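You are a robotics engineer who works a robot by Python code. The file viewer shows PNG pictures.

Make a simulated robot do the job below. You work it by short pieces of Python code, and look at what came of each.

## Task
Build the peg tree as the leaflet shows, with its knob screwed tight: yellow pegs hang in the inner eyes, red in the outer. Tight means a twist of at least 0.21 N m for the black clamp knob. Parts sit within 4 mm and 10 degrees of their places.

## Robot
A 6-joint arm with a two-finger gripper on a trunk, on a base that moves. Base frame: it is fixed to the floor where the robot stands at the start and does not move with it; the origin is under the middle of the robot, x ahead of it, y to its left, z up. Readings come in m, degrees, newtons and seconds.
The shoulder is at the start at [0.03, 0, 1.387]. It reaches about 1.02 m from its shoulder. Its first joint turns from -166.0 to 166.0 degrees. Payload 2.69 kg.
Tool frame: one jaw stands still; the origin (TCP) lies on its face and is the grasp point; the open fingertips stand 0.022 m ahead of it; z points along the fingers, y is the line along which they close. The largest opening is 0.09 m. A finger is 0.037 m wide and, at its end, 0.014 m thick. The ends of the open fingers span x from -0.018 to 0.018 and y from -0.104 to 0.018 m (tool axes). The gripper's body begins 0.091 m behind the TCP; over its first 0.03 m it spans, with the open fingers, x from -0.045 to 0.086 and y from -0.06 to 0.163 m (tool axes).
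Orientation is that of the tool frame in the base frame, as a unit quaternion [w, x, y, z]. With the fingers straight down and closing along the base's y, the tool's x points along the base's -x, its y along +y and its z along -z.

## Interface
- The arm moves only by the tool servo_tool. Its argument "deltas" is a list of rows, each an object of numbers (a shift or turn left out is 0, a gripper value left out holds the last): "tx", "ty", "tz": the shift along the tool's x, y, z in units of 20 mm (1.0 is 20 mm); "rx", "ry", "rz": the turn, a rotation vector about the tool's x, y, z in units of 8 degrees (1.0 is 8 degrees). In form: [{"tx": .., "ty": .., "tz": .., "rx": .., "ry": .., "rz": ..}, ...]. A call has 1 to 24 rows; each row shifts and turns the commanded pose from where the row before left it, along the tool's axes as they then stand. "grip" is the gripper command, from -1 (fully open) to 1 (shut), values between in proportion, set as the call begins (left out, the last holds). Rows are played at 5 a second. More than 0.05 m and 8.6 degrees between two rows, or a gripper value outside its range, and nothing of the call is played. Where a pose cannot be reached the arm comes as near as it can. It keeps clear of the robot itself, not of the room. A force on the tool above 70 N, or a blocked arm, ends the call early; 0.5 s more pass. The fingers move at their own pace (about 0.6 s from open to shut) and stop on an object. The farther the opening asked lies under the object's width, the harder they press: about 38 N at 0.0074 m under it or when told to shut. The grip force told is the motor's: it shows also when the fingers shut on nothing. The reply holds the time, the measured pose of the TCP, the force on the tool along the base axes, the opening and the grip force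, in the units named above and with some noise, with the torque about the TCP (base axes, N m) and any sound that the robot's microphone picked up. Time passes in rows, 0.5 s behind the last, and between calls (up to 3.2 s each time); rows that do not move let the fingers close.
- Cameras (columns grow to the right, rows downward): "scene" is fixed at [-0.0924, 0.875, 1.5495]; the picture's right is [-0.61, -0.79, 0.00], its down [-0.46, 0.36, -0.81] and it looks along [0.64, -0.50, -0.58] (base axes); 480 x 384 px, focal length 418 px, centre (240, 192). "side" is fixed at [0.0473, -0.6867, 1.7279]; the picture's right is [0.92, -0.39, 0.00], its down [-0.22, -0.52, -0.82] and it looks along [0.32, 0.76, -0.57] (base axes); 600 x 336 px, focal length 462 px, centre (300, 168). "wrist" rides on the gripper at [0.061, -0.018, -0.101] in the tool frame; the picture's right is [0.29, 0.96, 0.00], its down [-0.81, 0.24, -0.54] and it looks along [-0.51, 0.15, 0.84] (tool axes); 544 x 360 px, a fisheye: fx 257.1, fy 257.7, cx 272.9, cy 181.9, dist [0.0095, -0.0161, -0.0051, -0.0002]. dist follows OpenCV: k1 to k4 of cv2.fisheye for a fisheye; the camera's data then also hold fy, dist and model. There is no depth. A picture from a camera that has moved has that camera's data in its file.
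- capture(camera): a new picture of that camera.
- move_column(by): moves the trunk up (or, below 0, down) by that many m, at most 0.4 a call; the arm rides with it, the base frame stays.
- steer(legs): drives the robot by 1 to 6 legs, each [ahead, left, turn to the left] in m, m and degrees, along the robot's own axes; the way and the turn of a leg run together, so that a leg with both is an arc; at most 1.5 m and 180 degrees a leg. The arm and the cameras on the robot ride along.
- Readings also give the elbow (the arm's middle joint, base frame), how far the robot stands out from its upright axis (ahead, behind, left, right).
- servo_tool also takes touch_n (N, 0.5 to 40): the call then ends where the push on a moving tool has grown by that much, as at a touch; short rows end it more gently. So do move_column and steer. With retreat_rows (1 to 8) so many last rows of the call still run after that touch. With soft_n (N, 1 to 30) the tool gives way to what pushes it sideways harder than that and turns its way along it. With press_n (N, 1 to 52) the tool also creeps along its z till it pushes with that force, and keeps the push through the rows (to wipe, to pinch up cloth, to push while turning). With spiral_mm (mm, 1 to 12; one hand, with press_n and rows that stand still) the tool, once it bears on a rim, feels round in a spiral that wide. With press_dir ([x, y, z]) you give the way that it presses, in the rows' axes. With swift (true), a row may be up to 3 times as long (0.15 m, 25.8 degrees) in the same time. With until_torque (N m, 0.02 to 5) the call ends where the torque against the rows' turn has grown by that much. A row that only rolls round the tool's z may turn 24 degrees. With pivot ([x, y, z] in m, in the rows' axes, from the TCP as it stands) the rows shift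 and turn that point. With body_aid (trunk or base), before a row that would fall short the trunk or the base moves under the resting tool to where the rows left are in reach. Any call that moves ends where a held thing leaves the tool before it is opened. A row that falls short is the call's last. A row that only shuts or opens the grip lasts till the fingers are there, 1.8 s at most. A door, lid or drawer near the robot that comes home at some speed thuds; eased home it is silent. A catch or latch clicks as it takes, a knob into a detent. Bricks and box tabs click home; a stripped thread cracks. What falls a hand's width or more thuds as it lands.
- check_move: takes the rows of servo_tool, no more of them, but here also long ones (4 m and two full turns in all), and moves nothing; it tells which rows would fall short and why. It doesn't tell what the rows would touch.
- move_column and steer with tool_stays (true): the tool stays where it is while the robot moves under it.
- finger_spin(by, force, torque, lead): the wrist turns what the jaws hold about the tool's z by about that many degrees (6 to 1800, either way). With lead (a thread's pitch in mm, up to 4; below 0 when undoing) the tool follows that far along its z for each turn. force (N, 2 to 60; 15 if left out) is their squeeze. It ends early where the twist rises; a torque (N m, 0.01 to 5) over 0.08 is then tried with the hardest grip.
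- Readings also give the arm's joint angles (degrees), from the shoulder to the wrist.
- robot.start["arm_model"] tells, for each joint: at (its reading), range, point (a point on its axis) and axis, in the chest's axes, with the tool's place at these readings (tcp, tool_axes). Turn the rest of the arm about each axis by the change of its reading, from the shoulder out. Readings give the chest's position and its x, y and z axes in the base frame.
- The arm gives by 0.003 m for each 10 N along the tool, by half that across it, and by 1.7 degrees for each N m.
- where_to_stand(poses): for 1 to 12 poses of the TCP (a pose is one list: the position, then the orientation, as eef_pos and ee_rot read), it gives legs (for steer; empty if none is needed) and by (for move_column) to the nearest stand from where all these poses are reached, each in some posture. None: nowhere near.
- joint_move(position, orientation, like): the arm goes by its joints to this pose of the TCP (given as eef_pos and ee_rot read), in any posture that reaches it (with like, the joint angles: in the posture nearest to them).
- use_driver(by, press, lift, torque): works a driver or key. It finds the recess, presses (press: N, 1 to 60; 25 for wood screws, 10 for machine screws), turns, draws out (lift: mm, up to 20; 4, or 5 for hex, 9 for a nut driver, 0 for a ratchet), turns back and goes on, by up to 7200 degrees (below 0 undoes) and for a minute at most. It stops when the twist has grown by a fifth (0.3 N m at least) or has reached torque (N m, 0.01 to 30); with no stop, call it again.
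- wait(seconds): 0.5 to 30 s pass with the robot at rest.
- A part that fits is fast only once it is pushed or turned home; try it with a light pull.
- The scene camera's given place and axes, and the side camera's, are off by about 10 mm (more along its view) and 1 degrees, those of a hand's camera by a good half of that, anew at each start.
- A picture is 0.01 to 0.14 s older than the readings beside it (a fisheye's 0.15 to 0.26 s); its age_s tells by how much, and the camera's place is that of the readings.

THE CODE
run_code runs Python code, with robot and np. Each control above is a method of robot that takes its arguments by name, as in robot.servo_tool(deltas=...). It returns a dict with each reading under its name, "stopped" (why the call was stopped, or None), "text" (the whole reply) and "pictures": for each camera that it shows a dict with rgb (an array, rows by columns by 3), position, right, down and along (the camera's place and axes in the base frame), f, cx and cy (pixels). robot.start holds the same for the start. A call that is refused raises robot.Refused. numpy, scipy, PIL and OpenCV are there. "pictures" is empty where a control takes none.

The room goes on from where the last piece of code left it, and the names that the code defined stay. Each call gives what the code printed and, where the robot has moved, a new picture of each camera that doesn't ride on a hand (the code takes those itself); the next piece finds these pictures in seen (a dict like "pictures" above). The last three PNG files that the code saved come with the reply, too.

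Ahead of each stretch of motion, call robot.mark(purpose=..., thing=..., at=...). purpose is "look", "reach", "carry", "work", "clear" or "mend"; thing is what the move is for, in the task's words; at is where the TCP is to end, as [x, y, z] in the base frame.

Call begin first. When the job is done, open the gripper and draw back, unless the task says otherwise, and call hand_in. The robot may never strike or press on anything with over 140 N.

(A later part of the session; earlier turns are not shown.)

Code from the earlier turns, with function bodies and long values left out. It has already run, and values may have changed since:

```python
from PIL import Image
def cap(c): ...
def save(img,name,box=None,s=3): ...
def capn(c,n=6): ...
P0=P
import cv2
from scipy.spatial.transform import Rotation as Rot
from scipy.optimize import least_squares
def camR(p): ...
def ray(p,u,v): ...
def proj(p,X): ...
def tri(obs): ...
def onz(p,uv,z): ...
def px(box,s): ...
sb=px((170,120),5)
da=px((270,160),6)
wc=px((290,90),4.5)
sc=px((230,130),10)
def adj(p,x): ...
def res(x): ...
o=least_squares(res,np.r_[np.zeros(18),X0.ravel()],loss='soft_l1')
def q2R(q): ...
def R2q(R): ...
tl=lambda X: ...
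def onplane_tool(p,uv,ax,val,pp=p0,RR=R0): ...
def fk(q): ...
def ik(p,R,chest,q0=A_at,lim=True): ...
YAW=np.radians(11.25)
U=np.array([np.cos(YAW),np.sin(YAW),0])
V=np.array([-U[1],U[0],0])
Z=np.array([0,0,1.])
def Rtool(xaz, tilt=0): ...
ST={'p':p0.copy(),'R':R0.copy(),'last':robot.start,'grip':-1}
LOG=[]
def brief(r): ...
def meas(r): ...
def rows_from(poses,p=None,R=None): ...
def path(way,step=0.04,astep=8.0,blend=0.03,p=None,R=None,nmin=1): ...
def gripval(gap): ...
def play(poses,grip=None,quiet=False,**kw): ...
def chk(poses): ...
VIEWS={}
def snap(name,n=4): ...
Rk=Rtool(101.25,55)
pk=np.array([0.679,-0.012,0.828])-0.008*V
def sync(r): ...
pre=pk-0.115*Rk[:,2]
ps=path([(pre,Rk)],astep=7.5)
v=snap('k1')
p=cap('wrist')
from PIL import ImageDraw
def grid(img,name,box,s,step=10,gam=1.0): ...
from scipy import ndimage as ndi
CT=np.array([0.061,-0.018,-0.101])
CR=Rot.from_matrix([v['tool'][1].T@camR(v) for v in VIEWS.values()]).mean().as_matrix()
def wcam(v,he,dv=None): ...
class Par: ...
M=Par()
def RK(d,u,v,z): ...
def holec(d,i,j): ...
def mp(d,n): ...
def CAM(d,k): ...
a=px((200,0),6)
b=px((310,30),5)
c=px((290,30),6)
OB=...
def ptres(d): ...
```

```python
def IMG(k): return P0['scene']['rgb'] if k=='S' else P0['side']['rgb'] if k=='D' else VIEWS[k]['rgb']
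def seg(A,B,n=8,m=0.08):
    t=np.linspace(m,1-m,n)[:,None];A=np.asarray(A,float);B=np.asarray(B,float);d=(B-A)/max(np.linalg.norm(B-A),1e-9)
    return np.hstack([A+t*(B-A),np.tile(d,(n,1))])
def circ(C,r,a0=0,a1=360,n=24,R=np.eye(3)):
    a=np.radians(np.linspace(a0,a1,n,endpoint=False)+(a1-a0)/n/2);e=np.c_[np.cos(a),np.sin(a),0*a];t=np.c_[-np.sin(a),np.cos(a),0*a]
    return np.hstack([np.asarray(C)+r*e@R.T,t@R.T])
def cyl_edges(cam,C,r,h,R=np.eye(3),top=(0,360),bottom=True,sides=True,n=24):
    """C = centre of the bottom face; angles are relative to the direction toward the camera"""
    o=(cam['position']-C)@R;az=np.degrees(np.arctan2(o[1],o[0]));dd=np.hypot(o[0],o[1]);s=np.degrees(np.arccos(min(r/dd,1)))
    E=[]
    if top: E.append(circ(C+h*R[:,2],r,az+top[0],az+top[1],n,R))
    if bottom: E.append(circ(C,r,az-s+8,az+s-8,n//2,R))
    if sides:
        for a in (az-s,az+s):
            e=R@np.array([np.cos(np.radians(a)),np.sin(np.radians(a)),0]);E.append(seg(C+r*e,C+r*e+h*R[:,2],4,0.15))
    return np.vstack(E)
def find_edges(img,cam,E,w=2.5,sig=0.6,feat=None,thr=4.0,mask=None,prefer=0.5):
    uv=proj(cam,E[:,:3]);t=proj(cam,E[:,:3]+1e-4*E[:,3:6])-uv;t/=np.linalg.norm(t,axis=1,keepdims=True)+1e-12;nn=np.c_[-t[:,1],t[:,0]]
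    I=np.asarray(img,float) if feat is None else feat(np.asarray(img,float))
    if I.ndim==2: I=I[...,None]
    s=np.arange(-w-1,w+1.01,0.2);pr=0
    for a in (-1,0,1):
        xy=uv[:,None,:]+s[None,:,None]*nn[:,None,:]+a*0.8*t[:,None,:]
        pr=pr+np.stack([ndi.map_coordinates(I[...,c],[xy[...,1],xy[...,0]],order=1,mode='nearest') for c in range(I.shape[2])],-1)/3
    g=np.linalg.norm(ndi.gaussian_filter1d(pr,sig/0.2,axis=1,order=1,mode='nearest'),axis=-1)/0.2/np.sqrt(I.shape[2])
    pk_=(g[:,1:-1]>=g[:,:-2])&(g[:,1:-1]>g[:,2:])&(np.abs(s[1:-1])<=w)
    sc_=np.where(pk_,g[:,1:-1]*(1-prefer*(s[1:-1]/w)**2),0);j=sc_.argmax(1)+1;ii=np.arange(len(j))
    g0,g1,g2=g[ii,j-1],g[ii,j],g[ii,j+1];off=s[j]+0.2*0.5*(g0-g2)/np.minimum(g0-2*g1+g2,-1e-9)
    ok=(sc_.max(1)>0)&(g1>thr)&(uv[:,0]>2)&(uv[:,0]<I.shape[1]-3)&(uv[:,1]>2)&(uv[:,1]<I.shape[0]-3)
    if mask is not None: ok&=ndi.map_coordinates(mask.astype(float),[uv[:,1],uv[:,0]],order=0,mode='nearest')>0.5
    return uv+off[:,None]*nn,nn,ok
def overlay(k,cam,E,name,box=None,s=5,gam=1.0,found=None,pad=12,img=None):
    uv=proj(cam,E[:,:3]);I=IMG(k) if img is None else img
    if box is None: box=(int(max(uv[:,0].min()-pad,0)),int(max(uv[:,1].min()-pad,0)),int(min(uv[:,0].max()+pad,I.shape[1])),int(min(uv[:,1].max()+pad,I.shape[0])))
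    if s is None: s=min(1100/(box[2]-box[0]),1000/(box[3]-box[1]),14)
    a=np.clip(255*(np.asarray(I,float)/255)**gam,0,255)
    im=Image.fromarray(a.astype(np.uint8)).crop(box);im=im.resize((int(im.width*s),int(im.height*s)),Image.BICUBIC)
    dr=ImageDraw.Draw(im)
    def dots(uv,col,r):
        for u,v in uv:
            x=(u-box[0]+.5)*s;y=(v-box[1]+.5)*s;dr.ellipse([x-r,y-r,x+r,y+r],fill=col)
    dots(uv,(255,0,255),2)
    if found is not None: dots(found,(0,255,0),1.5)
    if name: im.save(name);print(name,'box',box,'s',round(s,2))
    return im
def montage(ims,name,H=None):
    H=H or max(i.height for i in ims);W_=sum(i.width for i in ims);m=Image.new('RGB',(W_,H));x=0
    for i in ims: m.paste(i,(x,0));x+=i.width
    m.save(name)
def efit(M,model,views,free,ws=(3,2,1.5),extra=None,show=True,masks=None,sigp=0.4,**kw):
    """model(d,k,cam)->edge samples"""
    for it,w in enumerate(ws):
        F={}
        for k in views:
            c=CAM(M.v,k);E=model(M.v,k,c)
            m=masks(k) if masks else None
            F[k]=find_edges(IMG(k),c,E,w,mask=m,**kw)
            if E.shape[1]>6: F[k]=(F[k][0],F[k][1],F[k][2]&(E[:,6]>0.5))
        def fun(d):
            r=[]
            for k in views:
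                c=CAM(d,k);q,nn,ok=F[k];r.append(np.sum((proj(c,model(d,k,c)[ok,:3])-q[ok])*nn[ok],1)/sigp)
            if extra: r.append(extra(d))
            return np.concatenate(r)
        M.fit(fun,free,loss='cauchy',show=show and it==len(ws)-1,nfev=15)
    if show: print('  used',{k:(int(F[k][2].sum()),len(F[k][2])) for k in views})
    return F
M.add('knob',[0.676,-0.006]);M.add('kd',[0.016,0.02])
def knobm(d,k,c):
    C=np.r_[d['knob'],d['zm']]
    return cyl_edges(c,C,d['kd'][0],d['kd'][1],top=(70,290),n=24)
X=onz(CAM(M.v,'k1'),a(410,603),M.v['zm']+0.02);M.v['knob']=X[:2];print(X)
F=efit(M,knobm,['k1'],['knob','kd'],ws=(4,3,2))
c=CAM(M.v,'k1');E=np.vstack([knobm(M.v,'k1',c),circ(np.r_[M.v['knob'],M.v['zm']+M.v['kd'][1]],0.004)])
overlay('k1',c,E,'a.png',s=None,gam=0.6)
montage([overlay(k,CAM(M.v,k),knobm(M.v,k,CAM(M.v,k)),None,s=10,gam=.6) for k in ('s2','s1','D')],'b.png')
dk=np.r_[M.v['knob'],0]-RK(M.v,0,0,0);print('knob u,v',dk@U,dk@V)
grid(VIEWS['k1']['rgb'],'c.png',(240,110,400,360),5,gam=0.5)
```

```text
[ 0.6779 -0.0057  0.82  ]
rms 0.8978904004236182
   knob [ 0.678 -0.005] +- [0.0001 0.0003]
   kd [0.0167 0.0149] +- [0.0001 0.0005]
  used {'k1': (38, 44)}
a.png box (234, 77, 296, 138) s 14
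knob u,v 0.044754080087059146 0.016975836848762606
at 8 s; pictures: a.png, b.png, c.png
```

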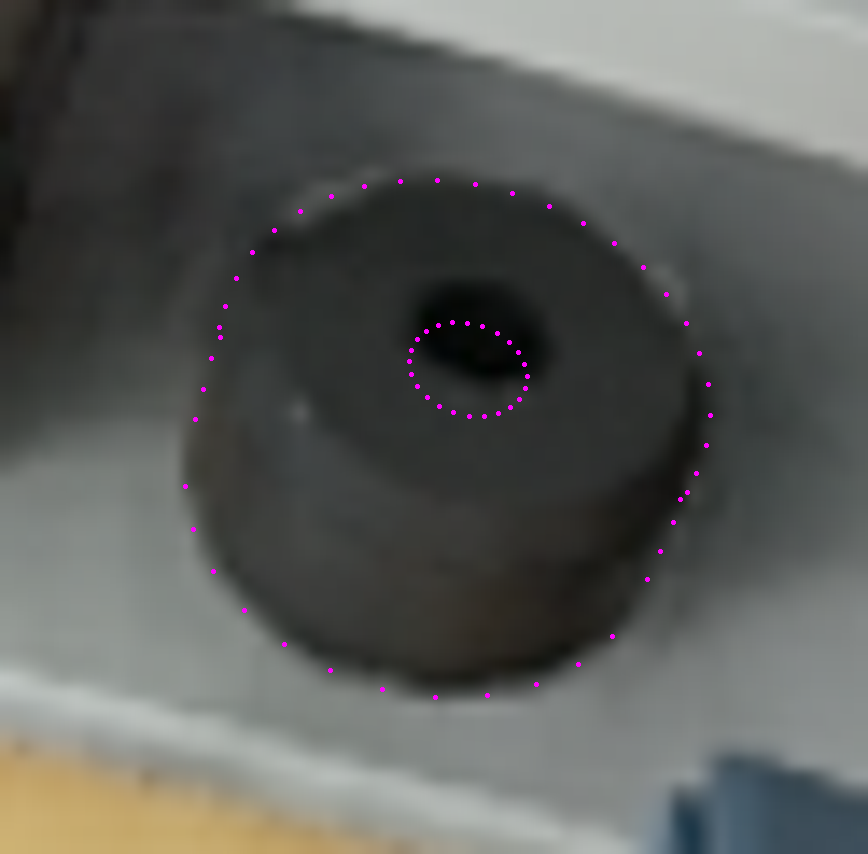

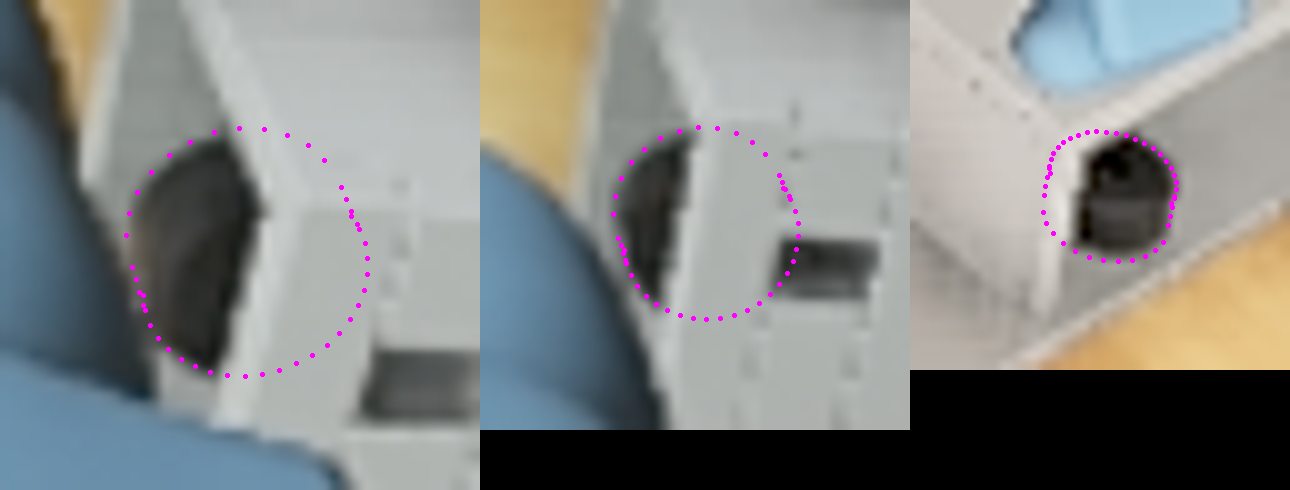

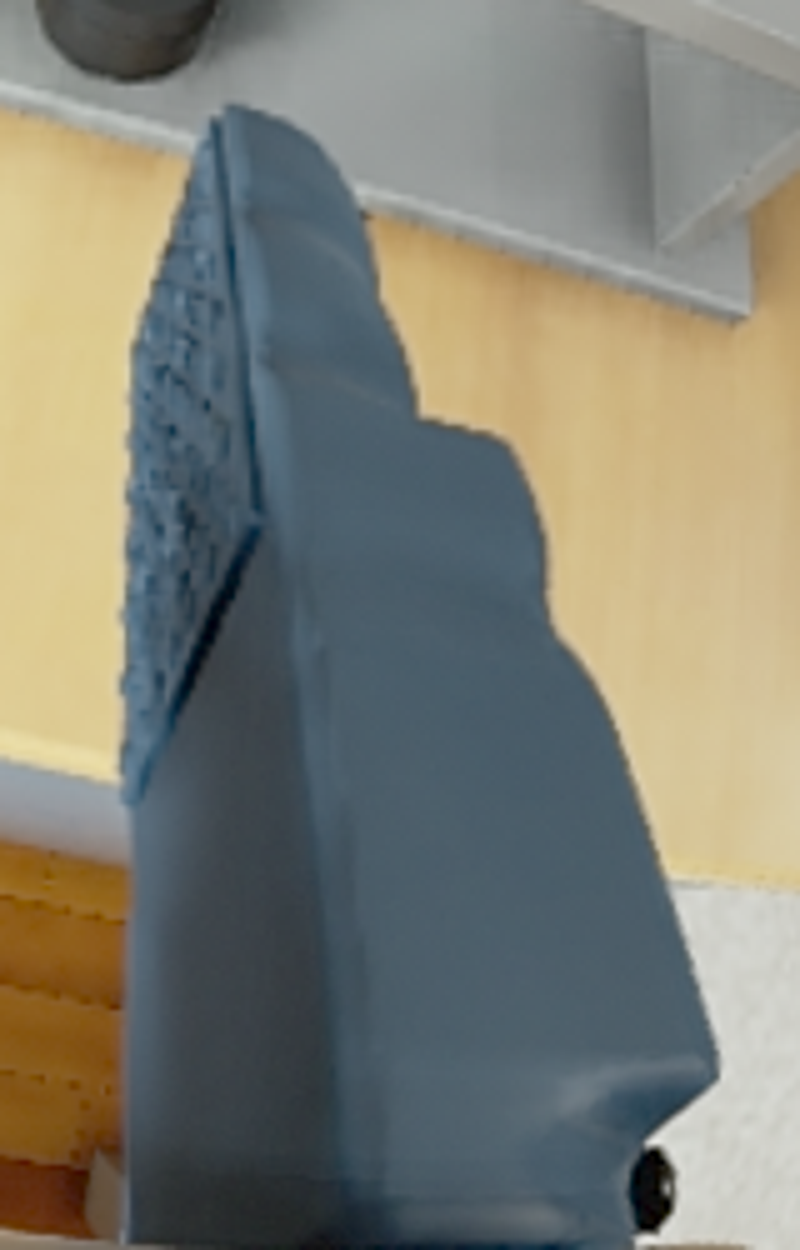

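```python
def toolcam(he=None,pos=None):
    he=M.v['he'] if he is None else he
    q=dict(VIEWS['k1']);R=CR@Rot.from_rotvec(he[3:6]).as_matrix();q['position']=CT+CR@he[:3] if pos is None else np.array(pos)
    q['right'],q['down'],q['along']=R.T;return q
def rectify(img,cam,O,ex,ey,rx,ry,res=0.00015,gam=1.0,tick=0.01,order=3):
    xs=np.arange(rx[0],rx[1],res);ys=np.arange(ry[1],ry[0],-res)
    X=np.asarray(O,float)+xs[None,:,None]*np.asarray(ex,float)+ys[:,None,None]*np.asarray(ey,float)
    uv=proj(cam,X).astype(np.float32)
    out=cv2.remap(np.asarray(img,np.float32),uv[...,0],uv[...,1],cv2.INTER_CUBIC)
    im=Image.fromarray(np.clip(255*(np.clip(out,0,255)/255)**gam,0,255).astype(np.uint8))
    if tick:
        dr=ImageDraw.Draw(im,'RGBA')
        for x in np.arange(np.ceil(rx[0]/tick),rx[1]/tick)*tick:
            px_=(x-rx[0])/res;dr.line([px_,0,px_,im.height],fill=(255,255,255,70));dr.text((px_+2,2),'%d'%round(x*1000),fill=(255,0,255))
        for y in np.arange(np.ceil(ry[0]/tick),ry[1]/tick)*tick:
            py=(ry[1]-y)/res;dr.line([0,py,im.width,py],fill=(255,255,255,70));dr.text((2,py+1),'%d'%round(y*1000),fill=(255,0,255))
    return im
tc=toolcam(pos=[0.061,-0.016,-0.101])
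rectify(VIEWS['k1']['rgb'],tc,[0.0175,0,0],[0,1,0],[0,0,1],(-0.115,0.035),(-0.1,0.045),gam=0.6).save('a.png')
rectify(VIEWS['s1']['rgb'],tc,[0.0175,0,0],[0,1,0],[0,0,1],(-0.115,0.035),(-0.1,0.045),gam=0.8).save('b.png')
rectify(VIEWS['k1']['rgb'],tc,[0,0.003,0],[1,0,0],[0,0,1],(-0.04,0.04),(-0.08,0.045),gam=0.5).save('c.png')
```

```text
at 8 s; pictures: a.png, b.png, c.png
```

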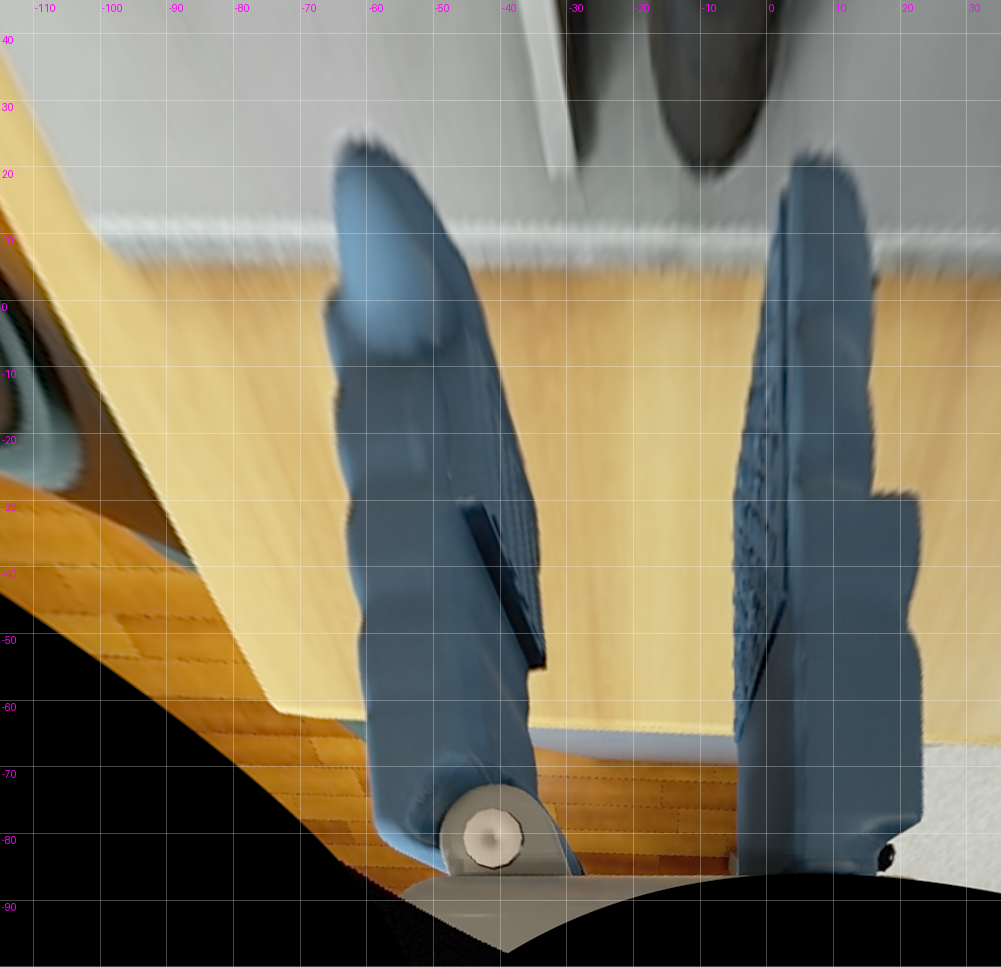

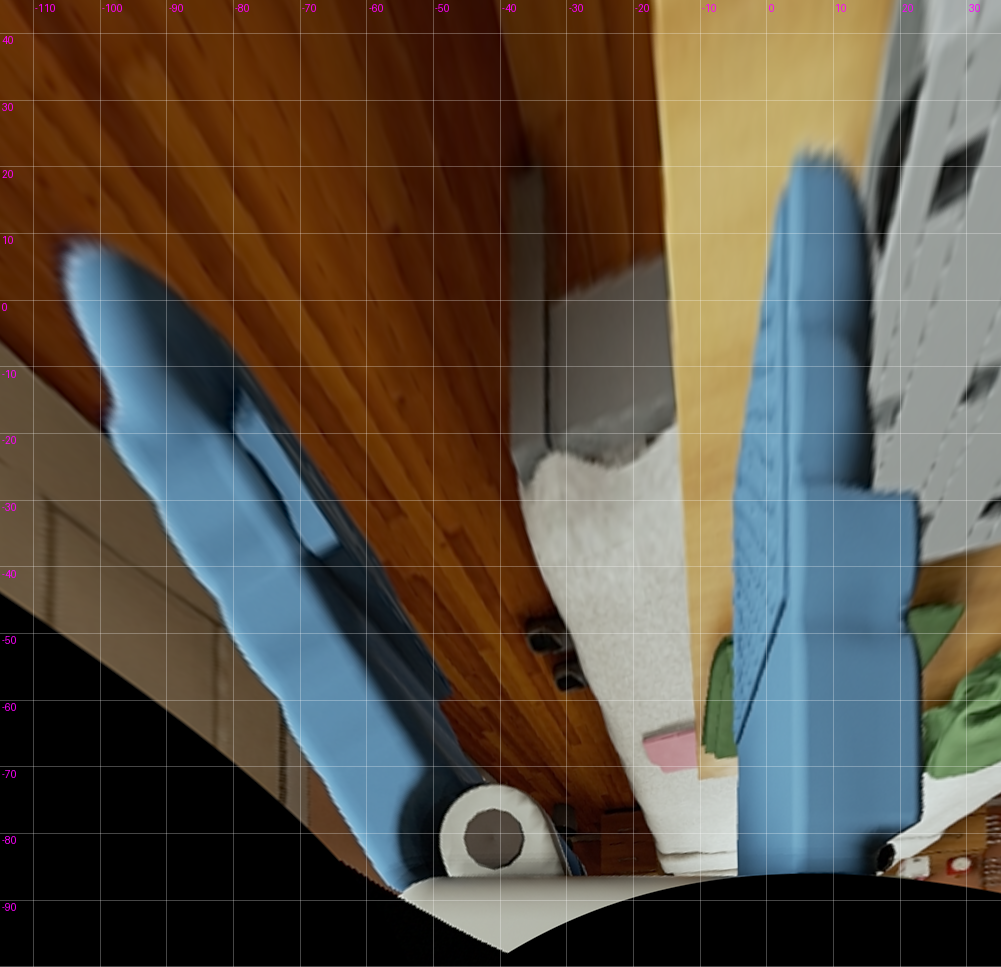

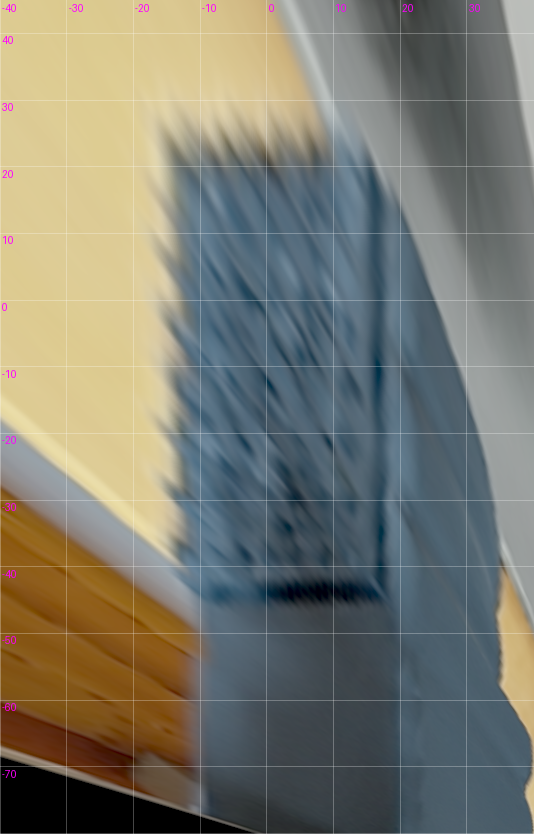

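```python
YAW=M.v['rk'][2];U=np.array([np.cos(YAW),np.sin(YAW),0]);V=np.array([-U[1],U[0],0]);YD=np.degrees(YAW)
Rk=Rtool(YD+90,66)
low=RK(M.v,0.058,0.021,M.v['zm']+0.004)
pk=low-0.022*Rk[:,2]+0.018*Rk[:,0];print(pk)
pre=pk-0.052*Rk[:,2]+0.002*Z
ps=path([(pre,Rk)],step=0.02,astep=4);chk(ps+[(pk,Rk)])
r=play(ps,grip=gripval(0.039))
v=snap('k2');save(v['rgb'],'a.png',None,2.5)
print(v['position'],(v['position']-v['tool'][0])@v['tool'][1],(v['position']-v['cmd'][0])@v['cmd'][1])
```

```text
[ 0.6927 -0.0108  0.8294]
every row is in reach
t=9.4 pos [ 0.7011 -0.0559  0.8535] F [-0.5, 0.6, 0.5] T [0.03, 0.0, -0.01] gap 0.0387 gf 0.1 stop None q [23.9, 88.4, 0.0, 55.0, 48.1, 89.5, 29.0]
   > joints allow a turn about the tool's z of: [140.0, -200.0]
   err mm [-0.9325  1.5005  0.9773] deg [0.1452 0.1524 0.0346]
[ 0.697  -0.1258  0.9484] [ 0.0594 -0.0181 -0.1003] [ 0.0607 -0.0184 -0.0993]
at 9 s; pictures: scene, side, a.png
```

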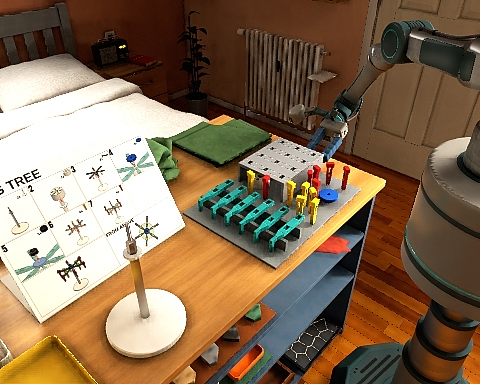

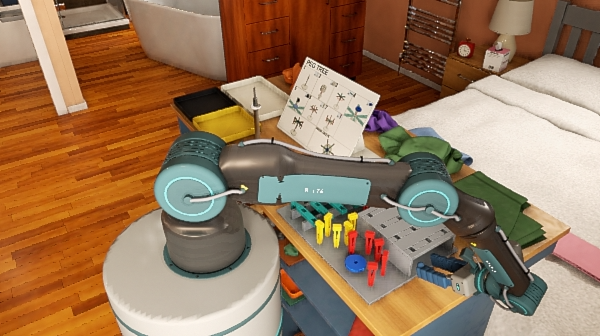

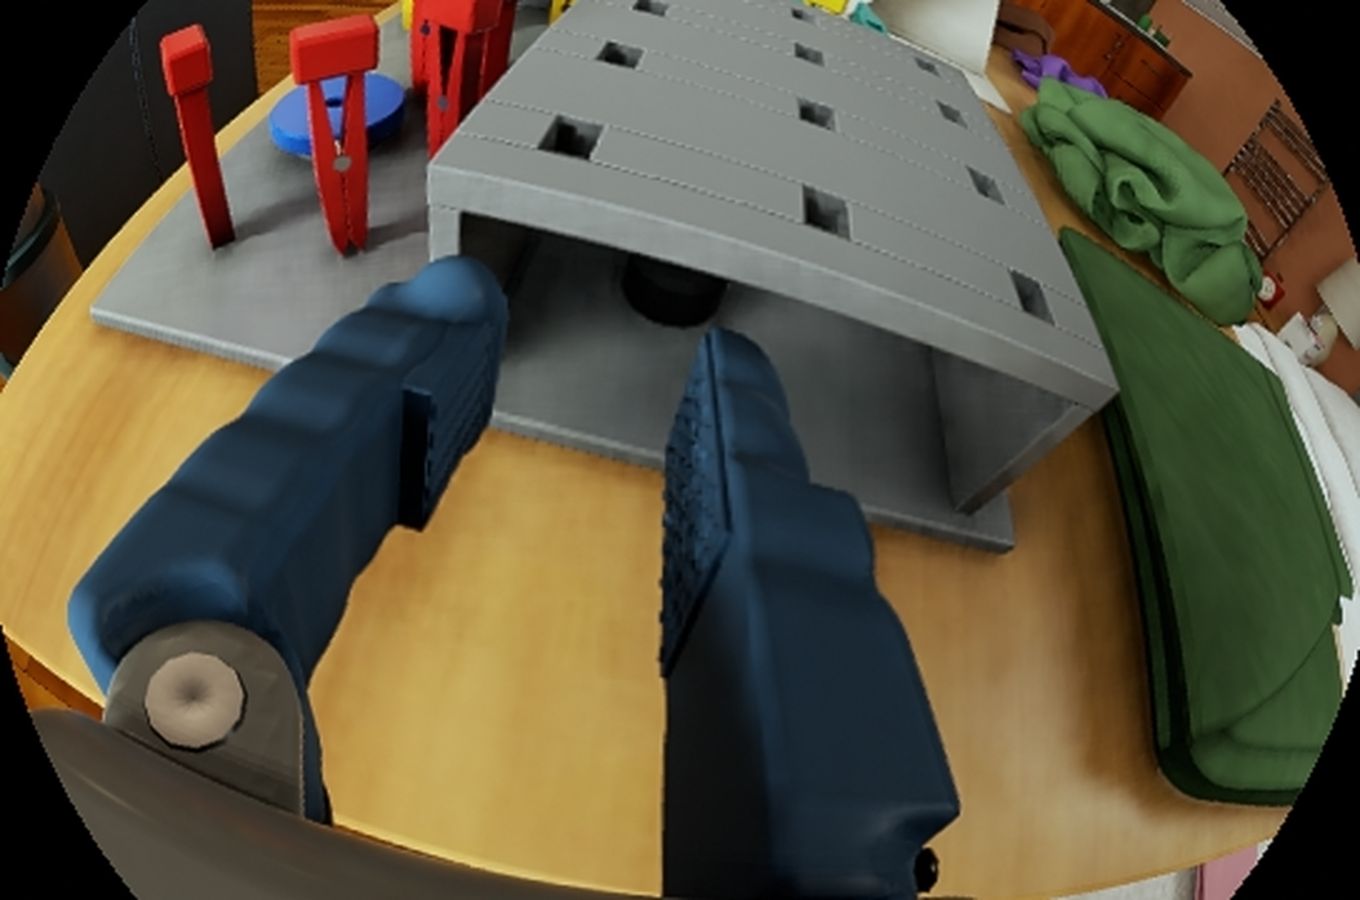

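```python
def gmask(k):
    I=IMG(k)
    if k in('S','D'): return np.ones(I.shape[:2],bool)
    Ib=cv2.GaussianBlur(np.asarray(I,np.float32),(0,0),1.0)
    m=(Ib[...,2]>Ib[...,0]*1.35+4)&(Ib[...,2]>Ib[...,1]*1.05)
    m[:85]=False
    m=ndi.binary_dilation(ndi.binary_opening(m,iterations=2),iterations=4)
    yy,xx=np.mgrid[:I.shape[0],:I.shape[1]]
    m|=(yy>245)&(xx<140);m|=yy>280+(xx-10)*0.27
    m|=np.hypot(xx-273,yy-182)>268
    return ~m
def colmask(k):
    I=cv2.GaussianBlur(np.asarray(IMG(k),np.float32),(0,0),0.8);R_,G_,B_=I[...,0],I[...,1],I[...,2]
    return {'red':(R_>1.9*G_)&(R_>60)&(G_<1.6*B_+10),'yel':(G_>2.6*B_+10)&(G_>0.72*R_)&(R_>0.9*G_),'teal':(G_>1.5*R_+8)&(B_>0.7*G_)&(G_>B_*0.98)}
def rmask(k):
    c=colmask(k);return gmask(k)&~ndi.binary_dilation(c['red']|c['yel']|c['teal'],iterations=3)
def rackm(d,k,c):
    Lu,Lv=d['L'];zt=d['zt'];zm=d['zm'];t,w=d['th'];m=d['mat'];hu,hv=d['hole']/2;E=[]
    c0=CAM(M.v,k);o=c0['position']-RK(M.v,0,0,0);cu,cv_=o@U,o@V
    def S_(a,b,n): E.append(seg(RK(d,*a),RK(d,*b),n))
    S_((0,0,zt),(Lu,0,zt),14);S_((Lu,0,zt),(Lu,Lv,zt),14);S_((0,Lv,zt),(Lu,Lv,zt),14);S_((0,0,zt),(0,Lv,zt),14)
    for vv,ok in ((0,cv_<-0.03),(Lv,cv_>0.213+0.03)):
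        if ok:
            S_((w,vv,zt-t),(Lu-w,vv,zt-t),14)
            for uu in (0,w,Lu): S_((uu,vv,zm),(uu,vv,zt-t),6)
    for i in range(3):
        for j in range(4):
            a,b=holec(d,i,j);q=[(a-hu,b-hv,zt),(a+hu,b-hv,zt),(a+hu,b+hv,zt),(a-hu,b+hv,zt)]
            for n in range(4): E.append(seg(RK(d,*q[n]),RK(d,*q[(n+1)%4]),2,0.3))
    zb=zm-d['mt']
    z1=zb if cv_<m[1] else zm
    S_((m[0],m[1],z1),(m[2],m[1],z1),24)
    z2=zb if cu<m[0] else zm
    S_((m[0],m[1],z2),(m[0],m[3],z2),24)
    return np.vstack(E)
M.add('dv_k2',np.zeros(6),[.0005]*3+[.001]*3)
a=px((0,0),2.5)
OB['k2']={'nr':a(428,165),'fr':a(1119,391),'ni':a(461,210),'fi':a(1081,403),'mfr':a(1013,542),'mnr':a(92,308),(0,0):a(572,137),(1,0):a(827,212),(2,0):a(1031,296),(0,1):a(620,55),(1,1):a(817,114),(2,1):a(986,185),(1,2):a(809,53),(2,2):a(951,112),(2,3):a(927,67)}
M.fit(ptres,[k for k in M.n if k not in('hole','mt','knob','kd')],show=False)
vs=['start','s1','s2','k1','k2']
F=efit(M,rackm,vs,['he','rk','zt','zm','L','pitch','hole','th','mat','mt']+['dv_'+k for k in vs],ws=(2,1.5),masks=rmask,extra=lambda d:ptres(d)*0.7,sigp=0.5)
print('cam in tool',CT+CR@M.v['he'][:3])
c=CAM(M.v,'k2');overlay('k2',c,np.vstack([rackm(M.v,'k2',c),knobm(M.v,'k2',c)]),'a.png',box=(20,0,460,230),s=3.2,gam=0.7)
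def km(d,k,c):
    E=knobm(d,k,c)
    return E if k=='k1' else E[24:36]
F=efit(M,km,['k1','k2'],['knob','kd'],ws=(2,2))
dk=np.r_[M.v['knob'],0]-RK(M.v,0,0,0);print('knob u,v',dk@U,dk@V)
rectify(VIEWS['k2']['rgb'],toolcam(),[0.0175,0,0],[0,1,0],[0,0,1],(-0.075,0.035),(-0.1,0.045),gam=0.6).save('b.png')
```

```text
rms 0.7898380293806944
   he [ 0.0043  0.004  -0.0013 -0.0018  0.0007  0.0044] +- [0.0004 0.0004 0.0008 0.0009 0.0009 0.0014]
   rk [ 0.6357 -0.0322  0.1943] +- [0.0004 0.0004 0.0014]
   zt 0.87289 +- 0.00043
   zm 0.80246 +- 0.00051
   L [0.1716 0.2118] +- [0.0004 0.0004]
   pitch [0.0606 0.0555] +- [0.0001 0.0001]
   hole [0.0113 0.017 ] +- [0.0001 0.0002]
   th [0.0102 0.0076] +- [0.0001 0.0001]
   mat [-0.1403 -0.0074  0.189   0.4298] +- [0.0003 0.0003 0.0007 0.0012]
   mt 0.0016 +- 0.00052
   dv_start [ 0.0003  0.0003  0.0001  0.0005 -0.0005 -0.0003] +- [0.0004 0.0004 0.0004 0.0008 0.0008 0.0008]
   dv_s1 [ 0.0004  0.0001 -0.0003 -0.0004 -0.0006  0.0002] +- [0.0004 0.0004 0.0004 0.0008 0.0008 0.0008]
   dv_s2 [-0.0006 -0.0002 -0.0003  0.0006  0.0004  0.0002] +- [0.0004 0.0004 0.0004 0.0008 0.0008 0.0008]
   dv_k1 [-0.0003 -0.0009  0.001   0.0015  0.0002 -0.0003] +- [0.0003 0.0003 0.0003 0.0008 0.0008 0.0008]
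   dv_k2 [ 0.0002  0.0005 -0.0005 -0.0008  0.0003  0.0009] +- [0.0003 0.0003 0.0003 0.0008 0.0008 0.0008]
  used {'start': (86, 232), 's1': (162, 232), 's2': (154, 232), 'k1': (162, 232), 'k2': (161, 232)}
cam in tool [ 0.0597 -0.0131 -0.1043]
a.png box (20, 0, 460, 230) s 3.2
rms 0.9153588166325962
   knob [ 0.6767 -0.007 ] +- [0.0001 0.0003]
   kd [0.0166 0.0149] +- [0.0001 0.0005]
  used {'k1': (39, 44), 'k2': (0, 12)}
knob u,v 0.04516894609665494 0.016623481600739887
at 9 s; pictures: a.png, b.png
```

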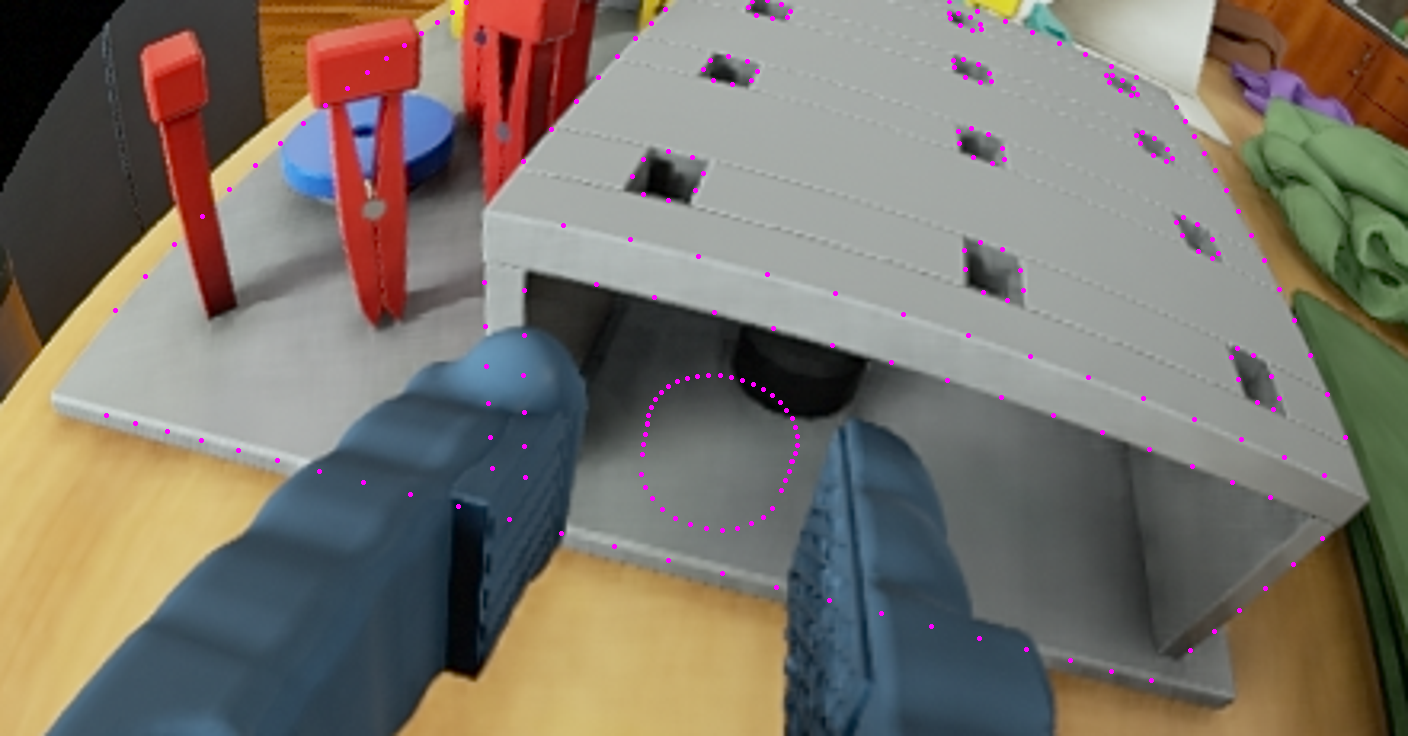

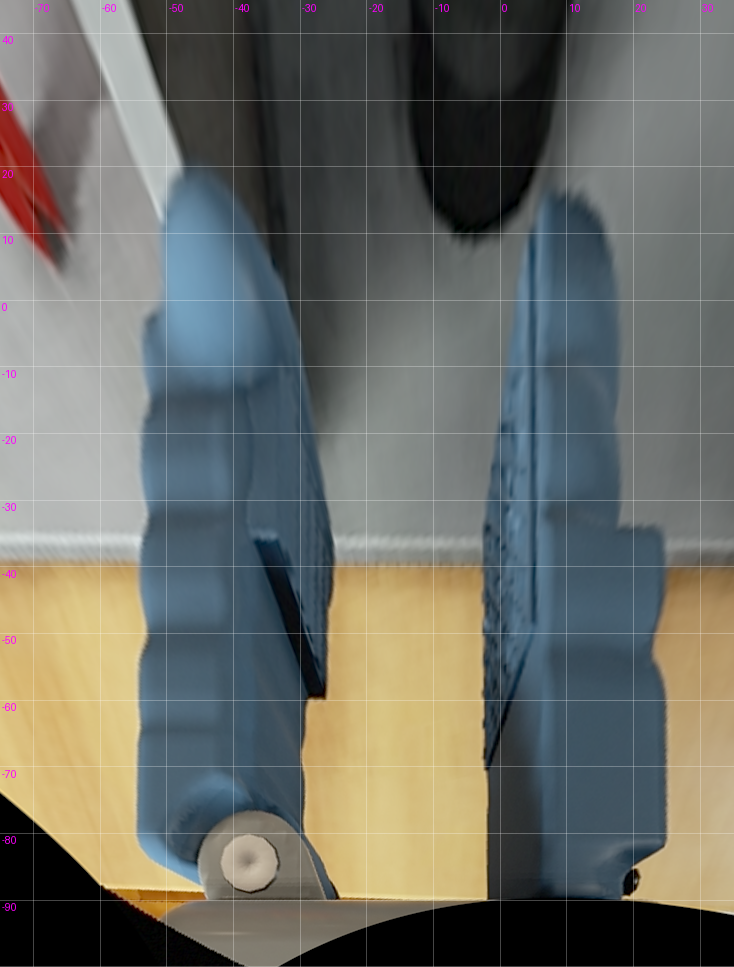

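```python
v=snap('k2b');M.add('dv_k2b',M.v['dv_k2'],[.0005]*3+[.001]*3,np.zeros(6))
print(np.abs(v['rgb']-VIEWS['k2']['rgb']).max(),v['position'])
grid(v['rgb'],'a.png',(170,60,370,200),6,gam=0.5)
Pn={c:capn(c,6) for c in ['scene','side']}
montage([grid(P0['side']['rgb'],'t.png',(340,220,470,310),5),grid(Pn['side']['rgb'],'t.png',(340,220,470,310),5)],'b.png')
montage([grid(P0['scene']['rgb'],'t.png',(230,130,360,240),5),grid(Pn['scene']['rgb'],'t.png',(230,130,360,240),5)],'c.png')
c=CAM(M.v,'k2')
for uv in [(20+805/3.2-.5,417/3.2-.5),(20+735/3.2-.5,375/3.2-.5),(20+866/3.2-.5,385/3.2-.5)]:
    X=onz(c,uv,M.v['zm']+0.002)-RK(M.v,0,0,0);print(X@U,X@V)
print(LOG[-1]);print(LOG[-2])
```

```text
9.0 [ 0.697  -0.1258  0.9484]
0.06573645503701049 0.04178728834856272
0.046075946479467056 0.05012199680721083
0.08044988979902112 0.06008864108944872
time_s: 9.4
eef_pos: [0.7011, -0.0559, 0.8535]
ee_rot: [-0.423, 0.531, 0.648, 0.345]
contact_force: [-0.5, 0.6, 0.5]
wrist_torque: [0.03, 0.0, -0.01]
finger_gap: 0.0387
grip_force: 0.1
joint angles: [23.9, 88.4, 0.0, 55.0, 48.1, 89.5, 29.0]
elbow: [0.5102, -0.1645, 1.2277]
joints allow a turn about the tool's z of: [140.0, -200.0]
trunk travel left (down, up): [-0.325, 0.215]
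robot x, y, heading: [0.1085, 0.0011, -0.0]
stands out: [0.785, 0.27, 0.27, 0.329]
chest position: [0.1119, -0.0023, 1.256]
chest axes: [[1.0, 0.0009, -0.0039], [-0.0009, 1.0, 0.0014], [0.0039, -0.0014, 1.0]]
time_s: 8.0
eef_pos: [0.6988, -0.1102, 0.8934]
ee_rot: [-0.357, 0.56, 0.687, 0.293]
contact_force: [0.5, -0.1, -0.2]
wrist_torque: [-0.01, 0.0, 0.04]
finger_gap: 0.05
grip_force: 0.1
joint angles: [26.8, 78.0, 0.0, 63.9, 40.6, 82.0, 29.0]
elbow: [0.4984, -0.1829, 1.3027]
joints allow a turn about the tool's z of: [140.0, -200.0]
trunk travel left (down, up): [-0.325, 0.215]
robot x, y, heading: [0.1085, 0.0011, -0.0]
stands out: [0.779, 0.27, 0.27, 0.366]
chest position: [0.1117, -0.0024, 1.256]
chest axes: [[1.0, 0.0009, -0.0038], [-0.0009, 1.0, 0.0015], [0.0038, -0.0015, 1.0]]
at 9 s; pictures: b.png, t.png, c.png
```

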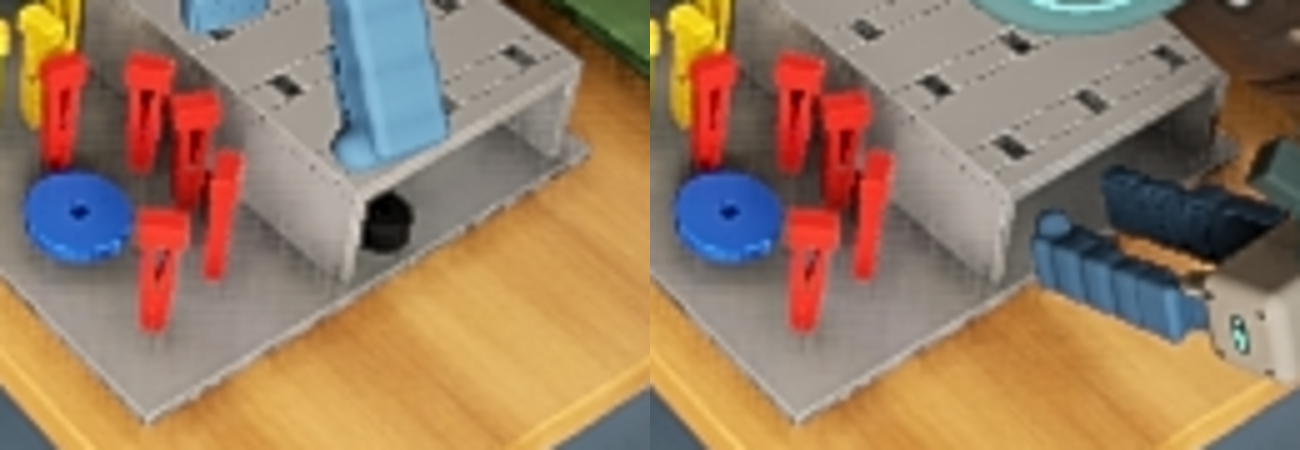

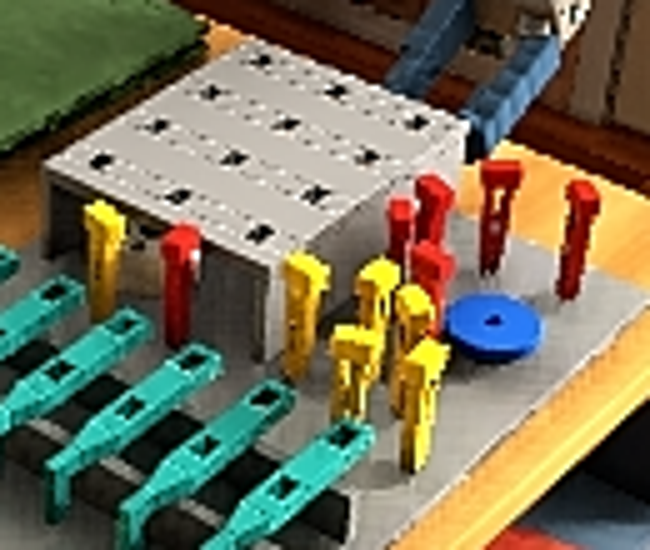

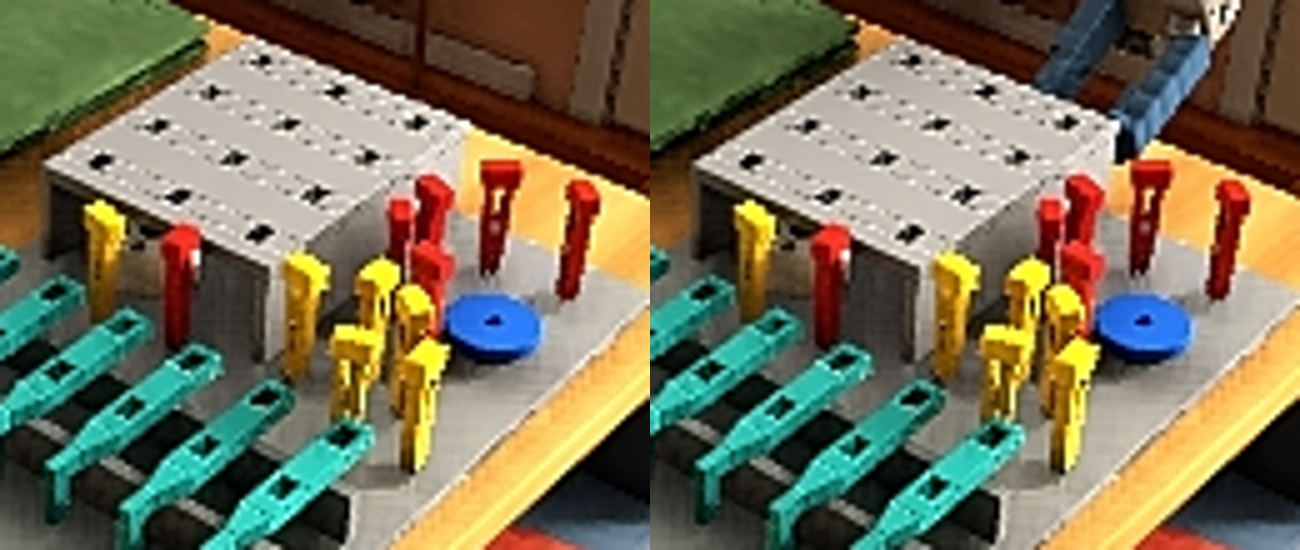

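```python
for i in range(2):
    r=robot.wait(seconds=0.5);p=cap('wrist');print(r['time_s'],r['eef_pos'],r['ee_rot'],p['position'],p['along'],p['right'],r['joint angles'])
ST['last']=r
v=snap('k2b');print(np.abs(v['rgb']-VIEWS['k2']['rgb']).max())
M.v['knob']=RK(M.v,0.0635,0.058,0)[:2]
def km(d,k,c): return cyl_edges(c,np.r_[d['knob'],d['zm']],d['kd'][0],d['kd'][1]*0.5,top=None,n=30)
F=efit(M,km,['k2b'],['knob'],ws=(3,2,2),thr=2)
dk=np.r_[M.v['knob'],0]-RK(M.v,0,0,0);print('knob u,v',dk@U,dk@V)
c=CAM(M.v,'k2b');overlay('k2b',c,knobm(M.v,'k2b',c),'a.png',s=10,gam=0.5,pad=25)
uvz=lambda X:np.array([(X-RK(M.v,0,0,0))@U,(X-RK(M.v,0,0,0))@V,X[2]-M.v['zm']])
c1=CAM(M.v,'k1');a=px((0,0),2.5)
for n,uv,z in [('cloth corner',(1086,612),0.012),('cloth2',(1150,672),0),('cloth3',(1250,706),0),('cloth4',(1056,170),0.012),('table end1',(340,572),0),('table end2',(660,650),0),('te3',(940,714),0),('corner',(72,452),0)]:
    print(n,uvz(onz(c1,a(*uv),M.v['zm']-0.004+z)))
```

```text
9.9 [0.7012, -0.0561, 0.8536] [-0.423, 0.531, 0.649, 0.344] [ 0.697  -0.1259  0.9485] [ 0.0352  0.5846 -0.8106] [0.9165 0.3045 0.2594] [24.0, 88.4, 0.0, 55.0, 48.1, 89.4, 29.0]
10.4 [0.7012, -0.0561, 0.8536] [-0.423, 0.531, 0.649, 0.344] [ 0.6971 -0.1259  0.9486] [ 0.0352  0.5845 -0.8107] [0.9165 0.3045 0.2594] [24.0, 88.4, 0.0, 55.1, 48.1, 89.4, 29.0]
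158.25
rms 0.8422550293649428
   knob [0.6855 0.0293] +- [0.0006 0.0014]
  used {'k2b': (3, 23)}
knob u,v 0.060931207677087755 0.05053299517203111
a.png box (221, 70, 315, 162) s 10
cloth corner [ 0.2467 -0.0807  0.008 ]
cloth2 [ 0.3128 -0.1017 -0.004 ]
cloth3 [ 0.4359 -0.1195 -0.004 ]
cloth4 [0.2812 0.2143 0.008 ]
table end1 [-0.0348 -0.1187 -0.004 ]
table end2 [ 0.0705 -0.1182 -0.004 ]
te3 [ 0.1785 -0.1265 -0.004 ]
corner [-0.1664 -0.1116 -0.004 ]
at 10 s; pictures: scene, side, a.png
```

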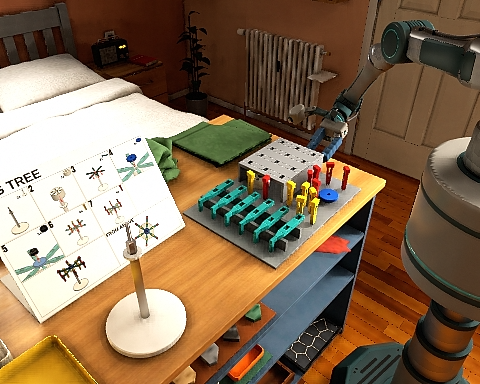

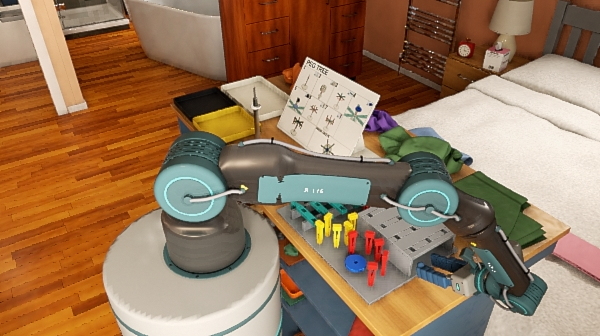

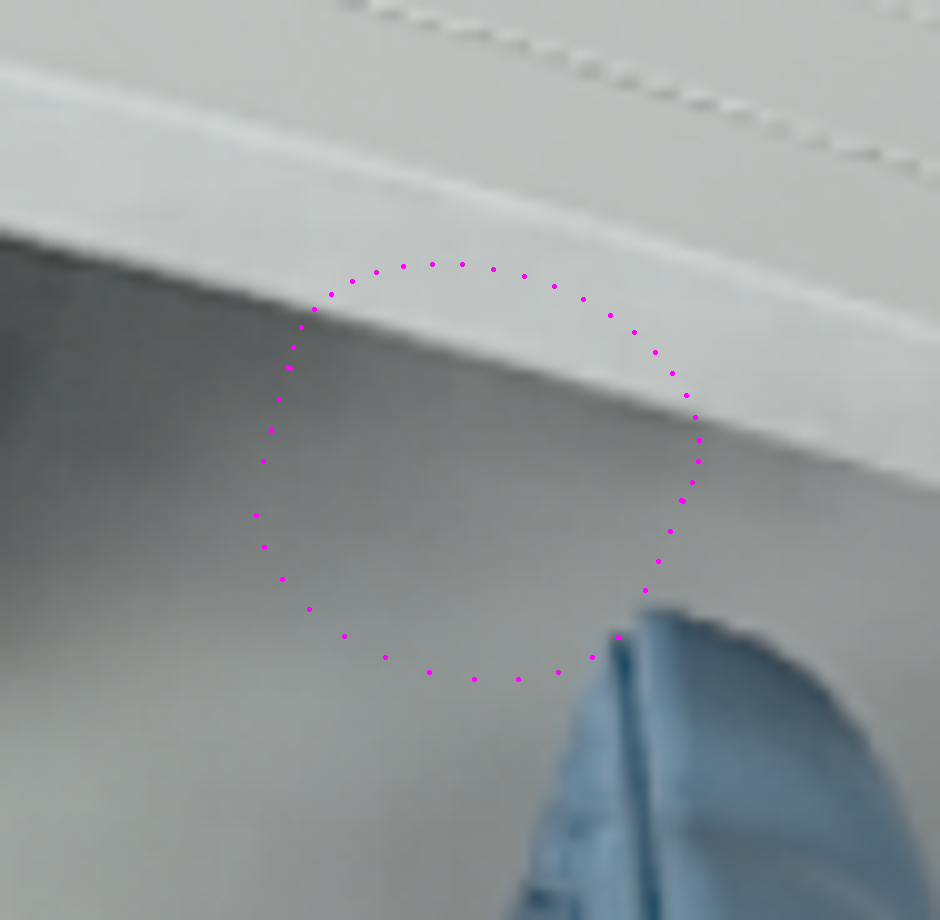

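```python
grid(VIEWS['k2b']['rgb'],'a.png',(0,0,544,360),2.5,gam=0.7)
Pn={c:capn(c,6) for c in ['scene','side']}
montage([grid(P0['scene']['rgb'],'/tmp/t.png',(220,130,340,230),6),grid(Pn['scene']['rgb'],'/tmp/t.png',(220,130,340,230),6)],'b.png')
grid(Pn['side']['rgb'],'c.png',(270,160,480,320),6)
```

```text
at 10 s; pictures: t.png, b.png, c.png
```

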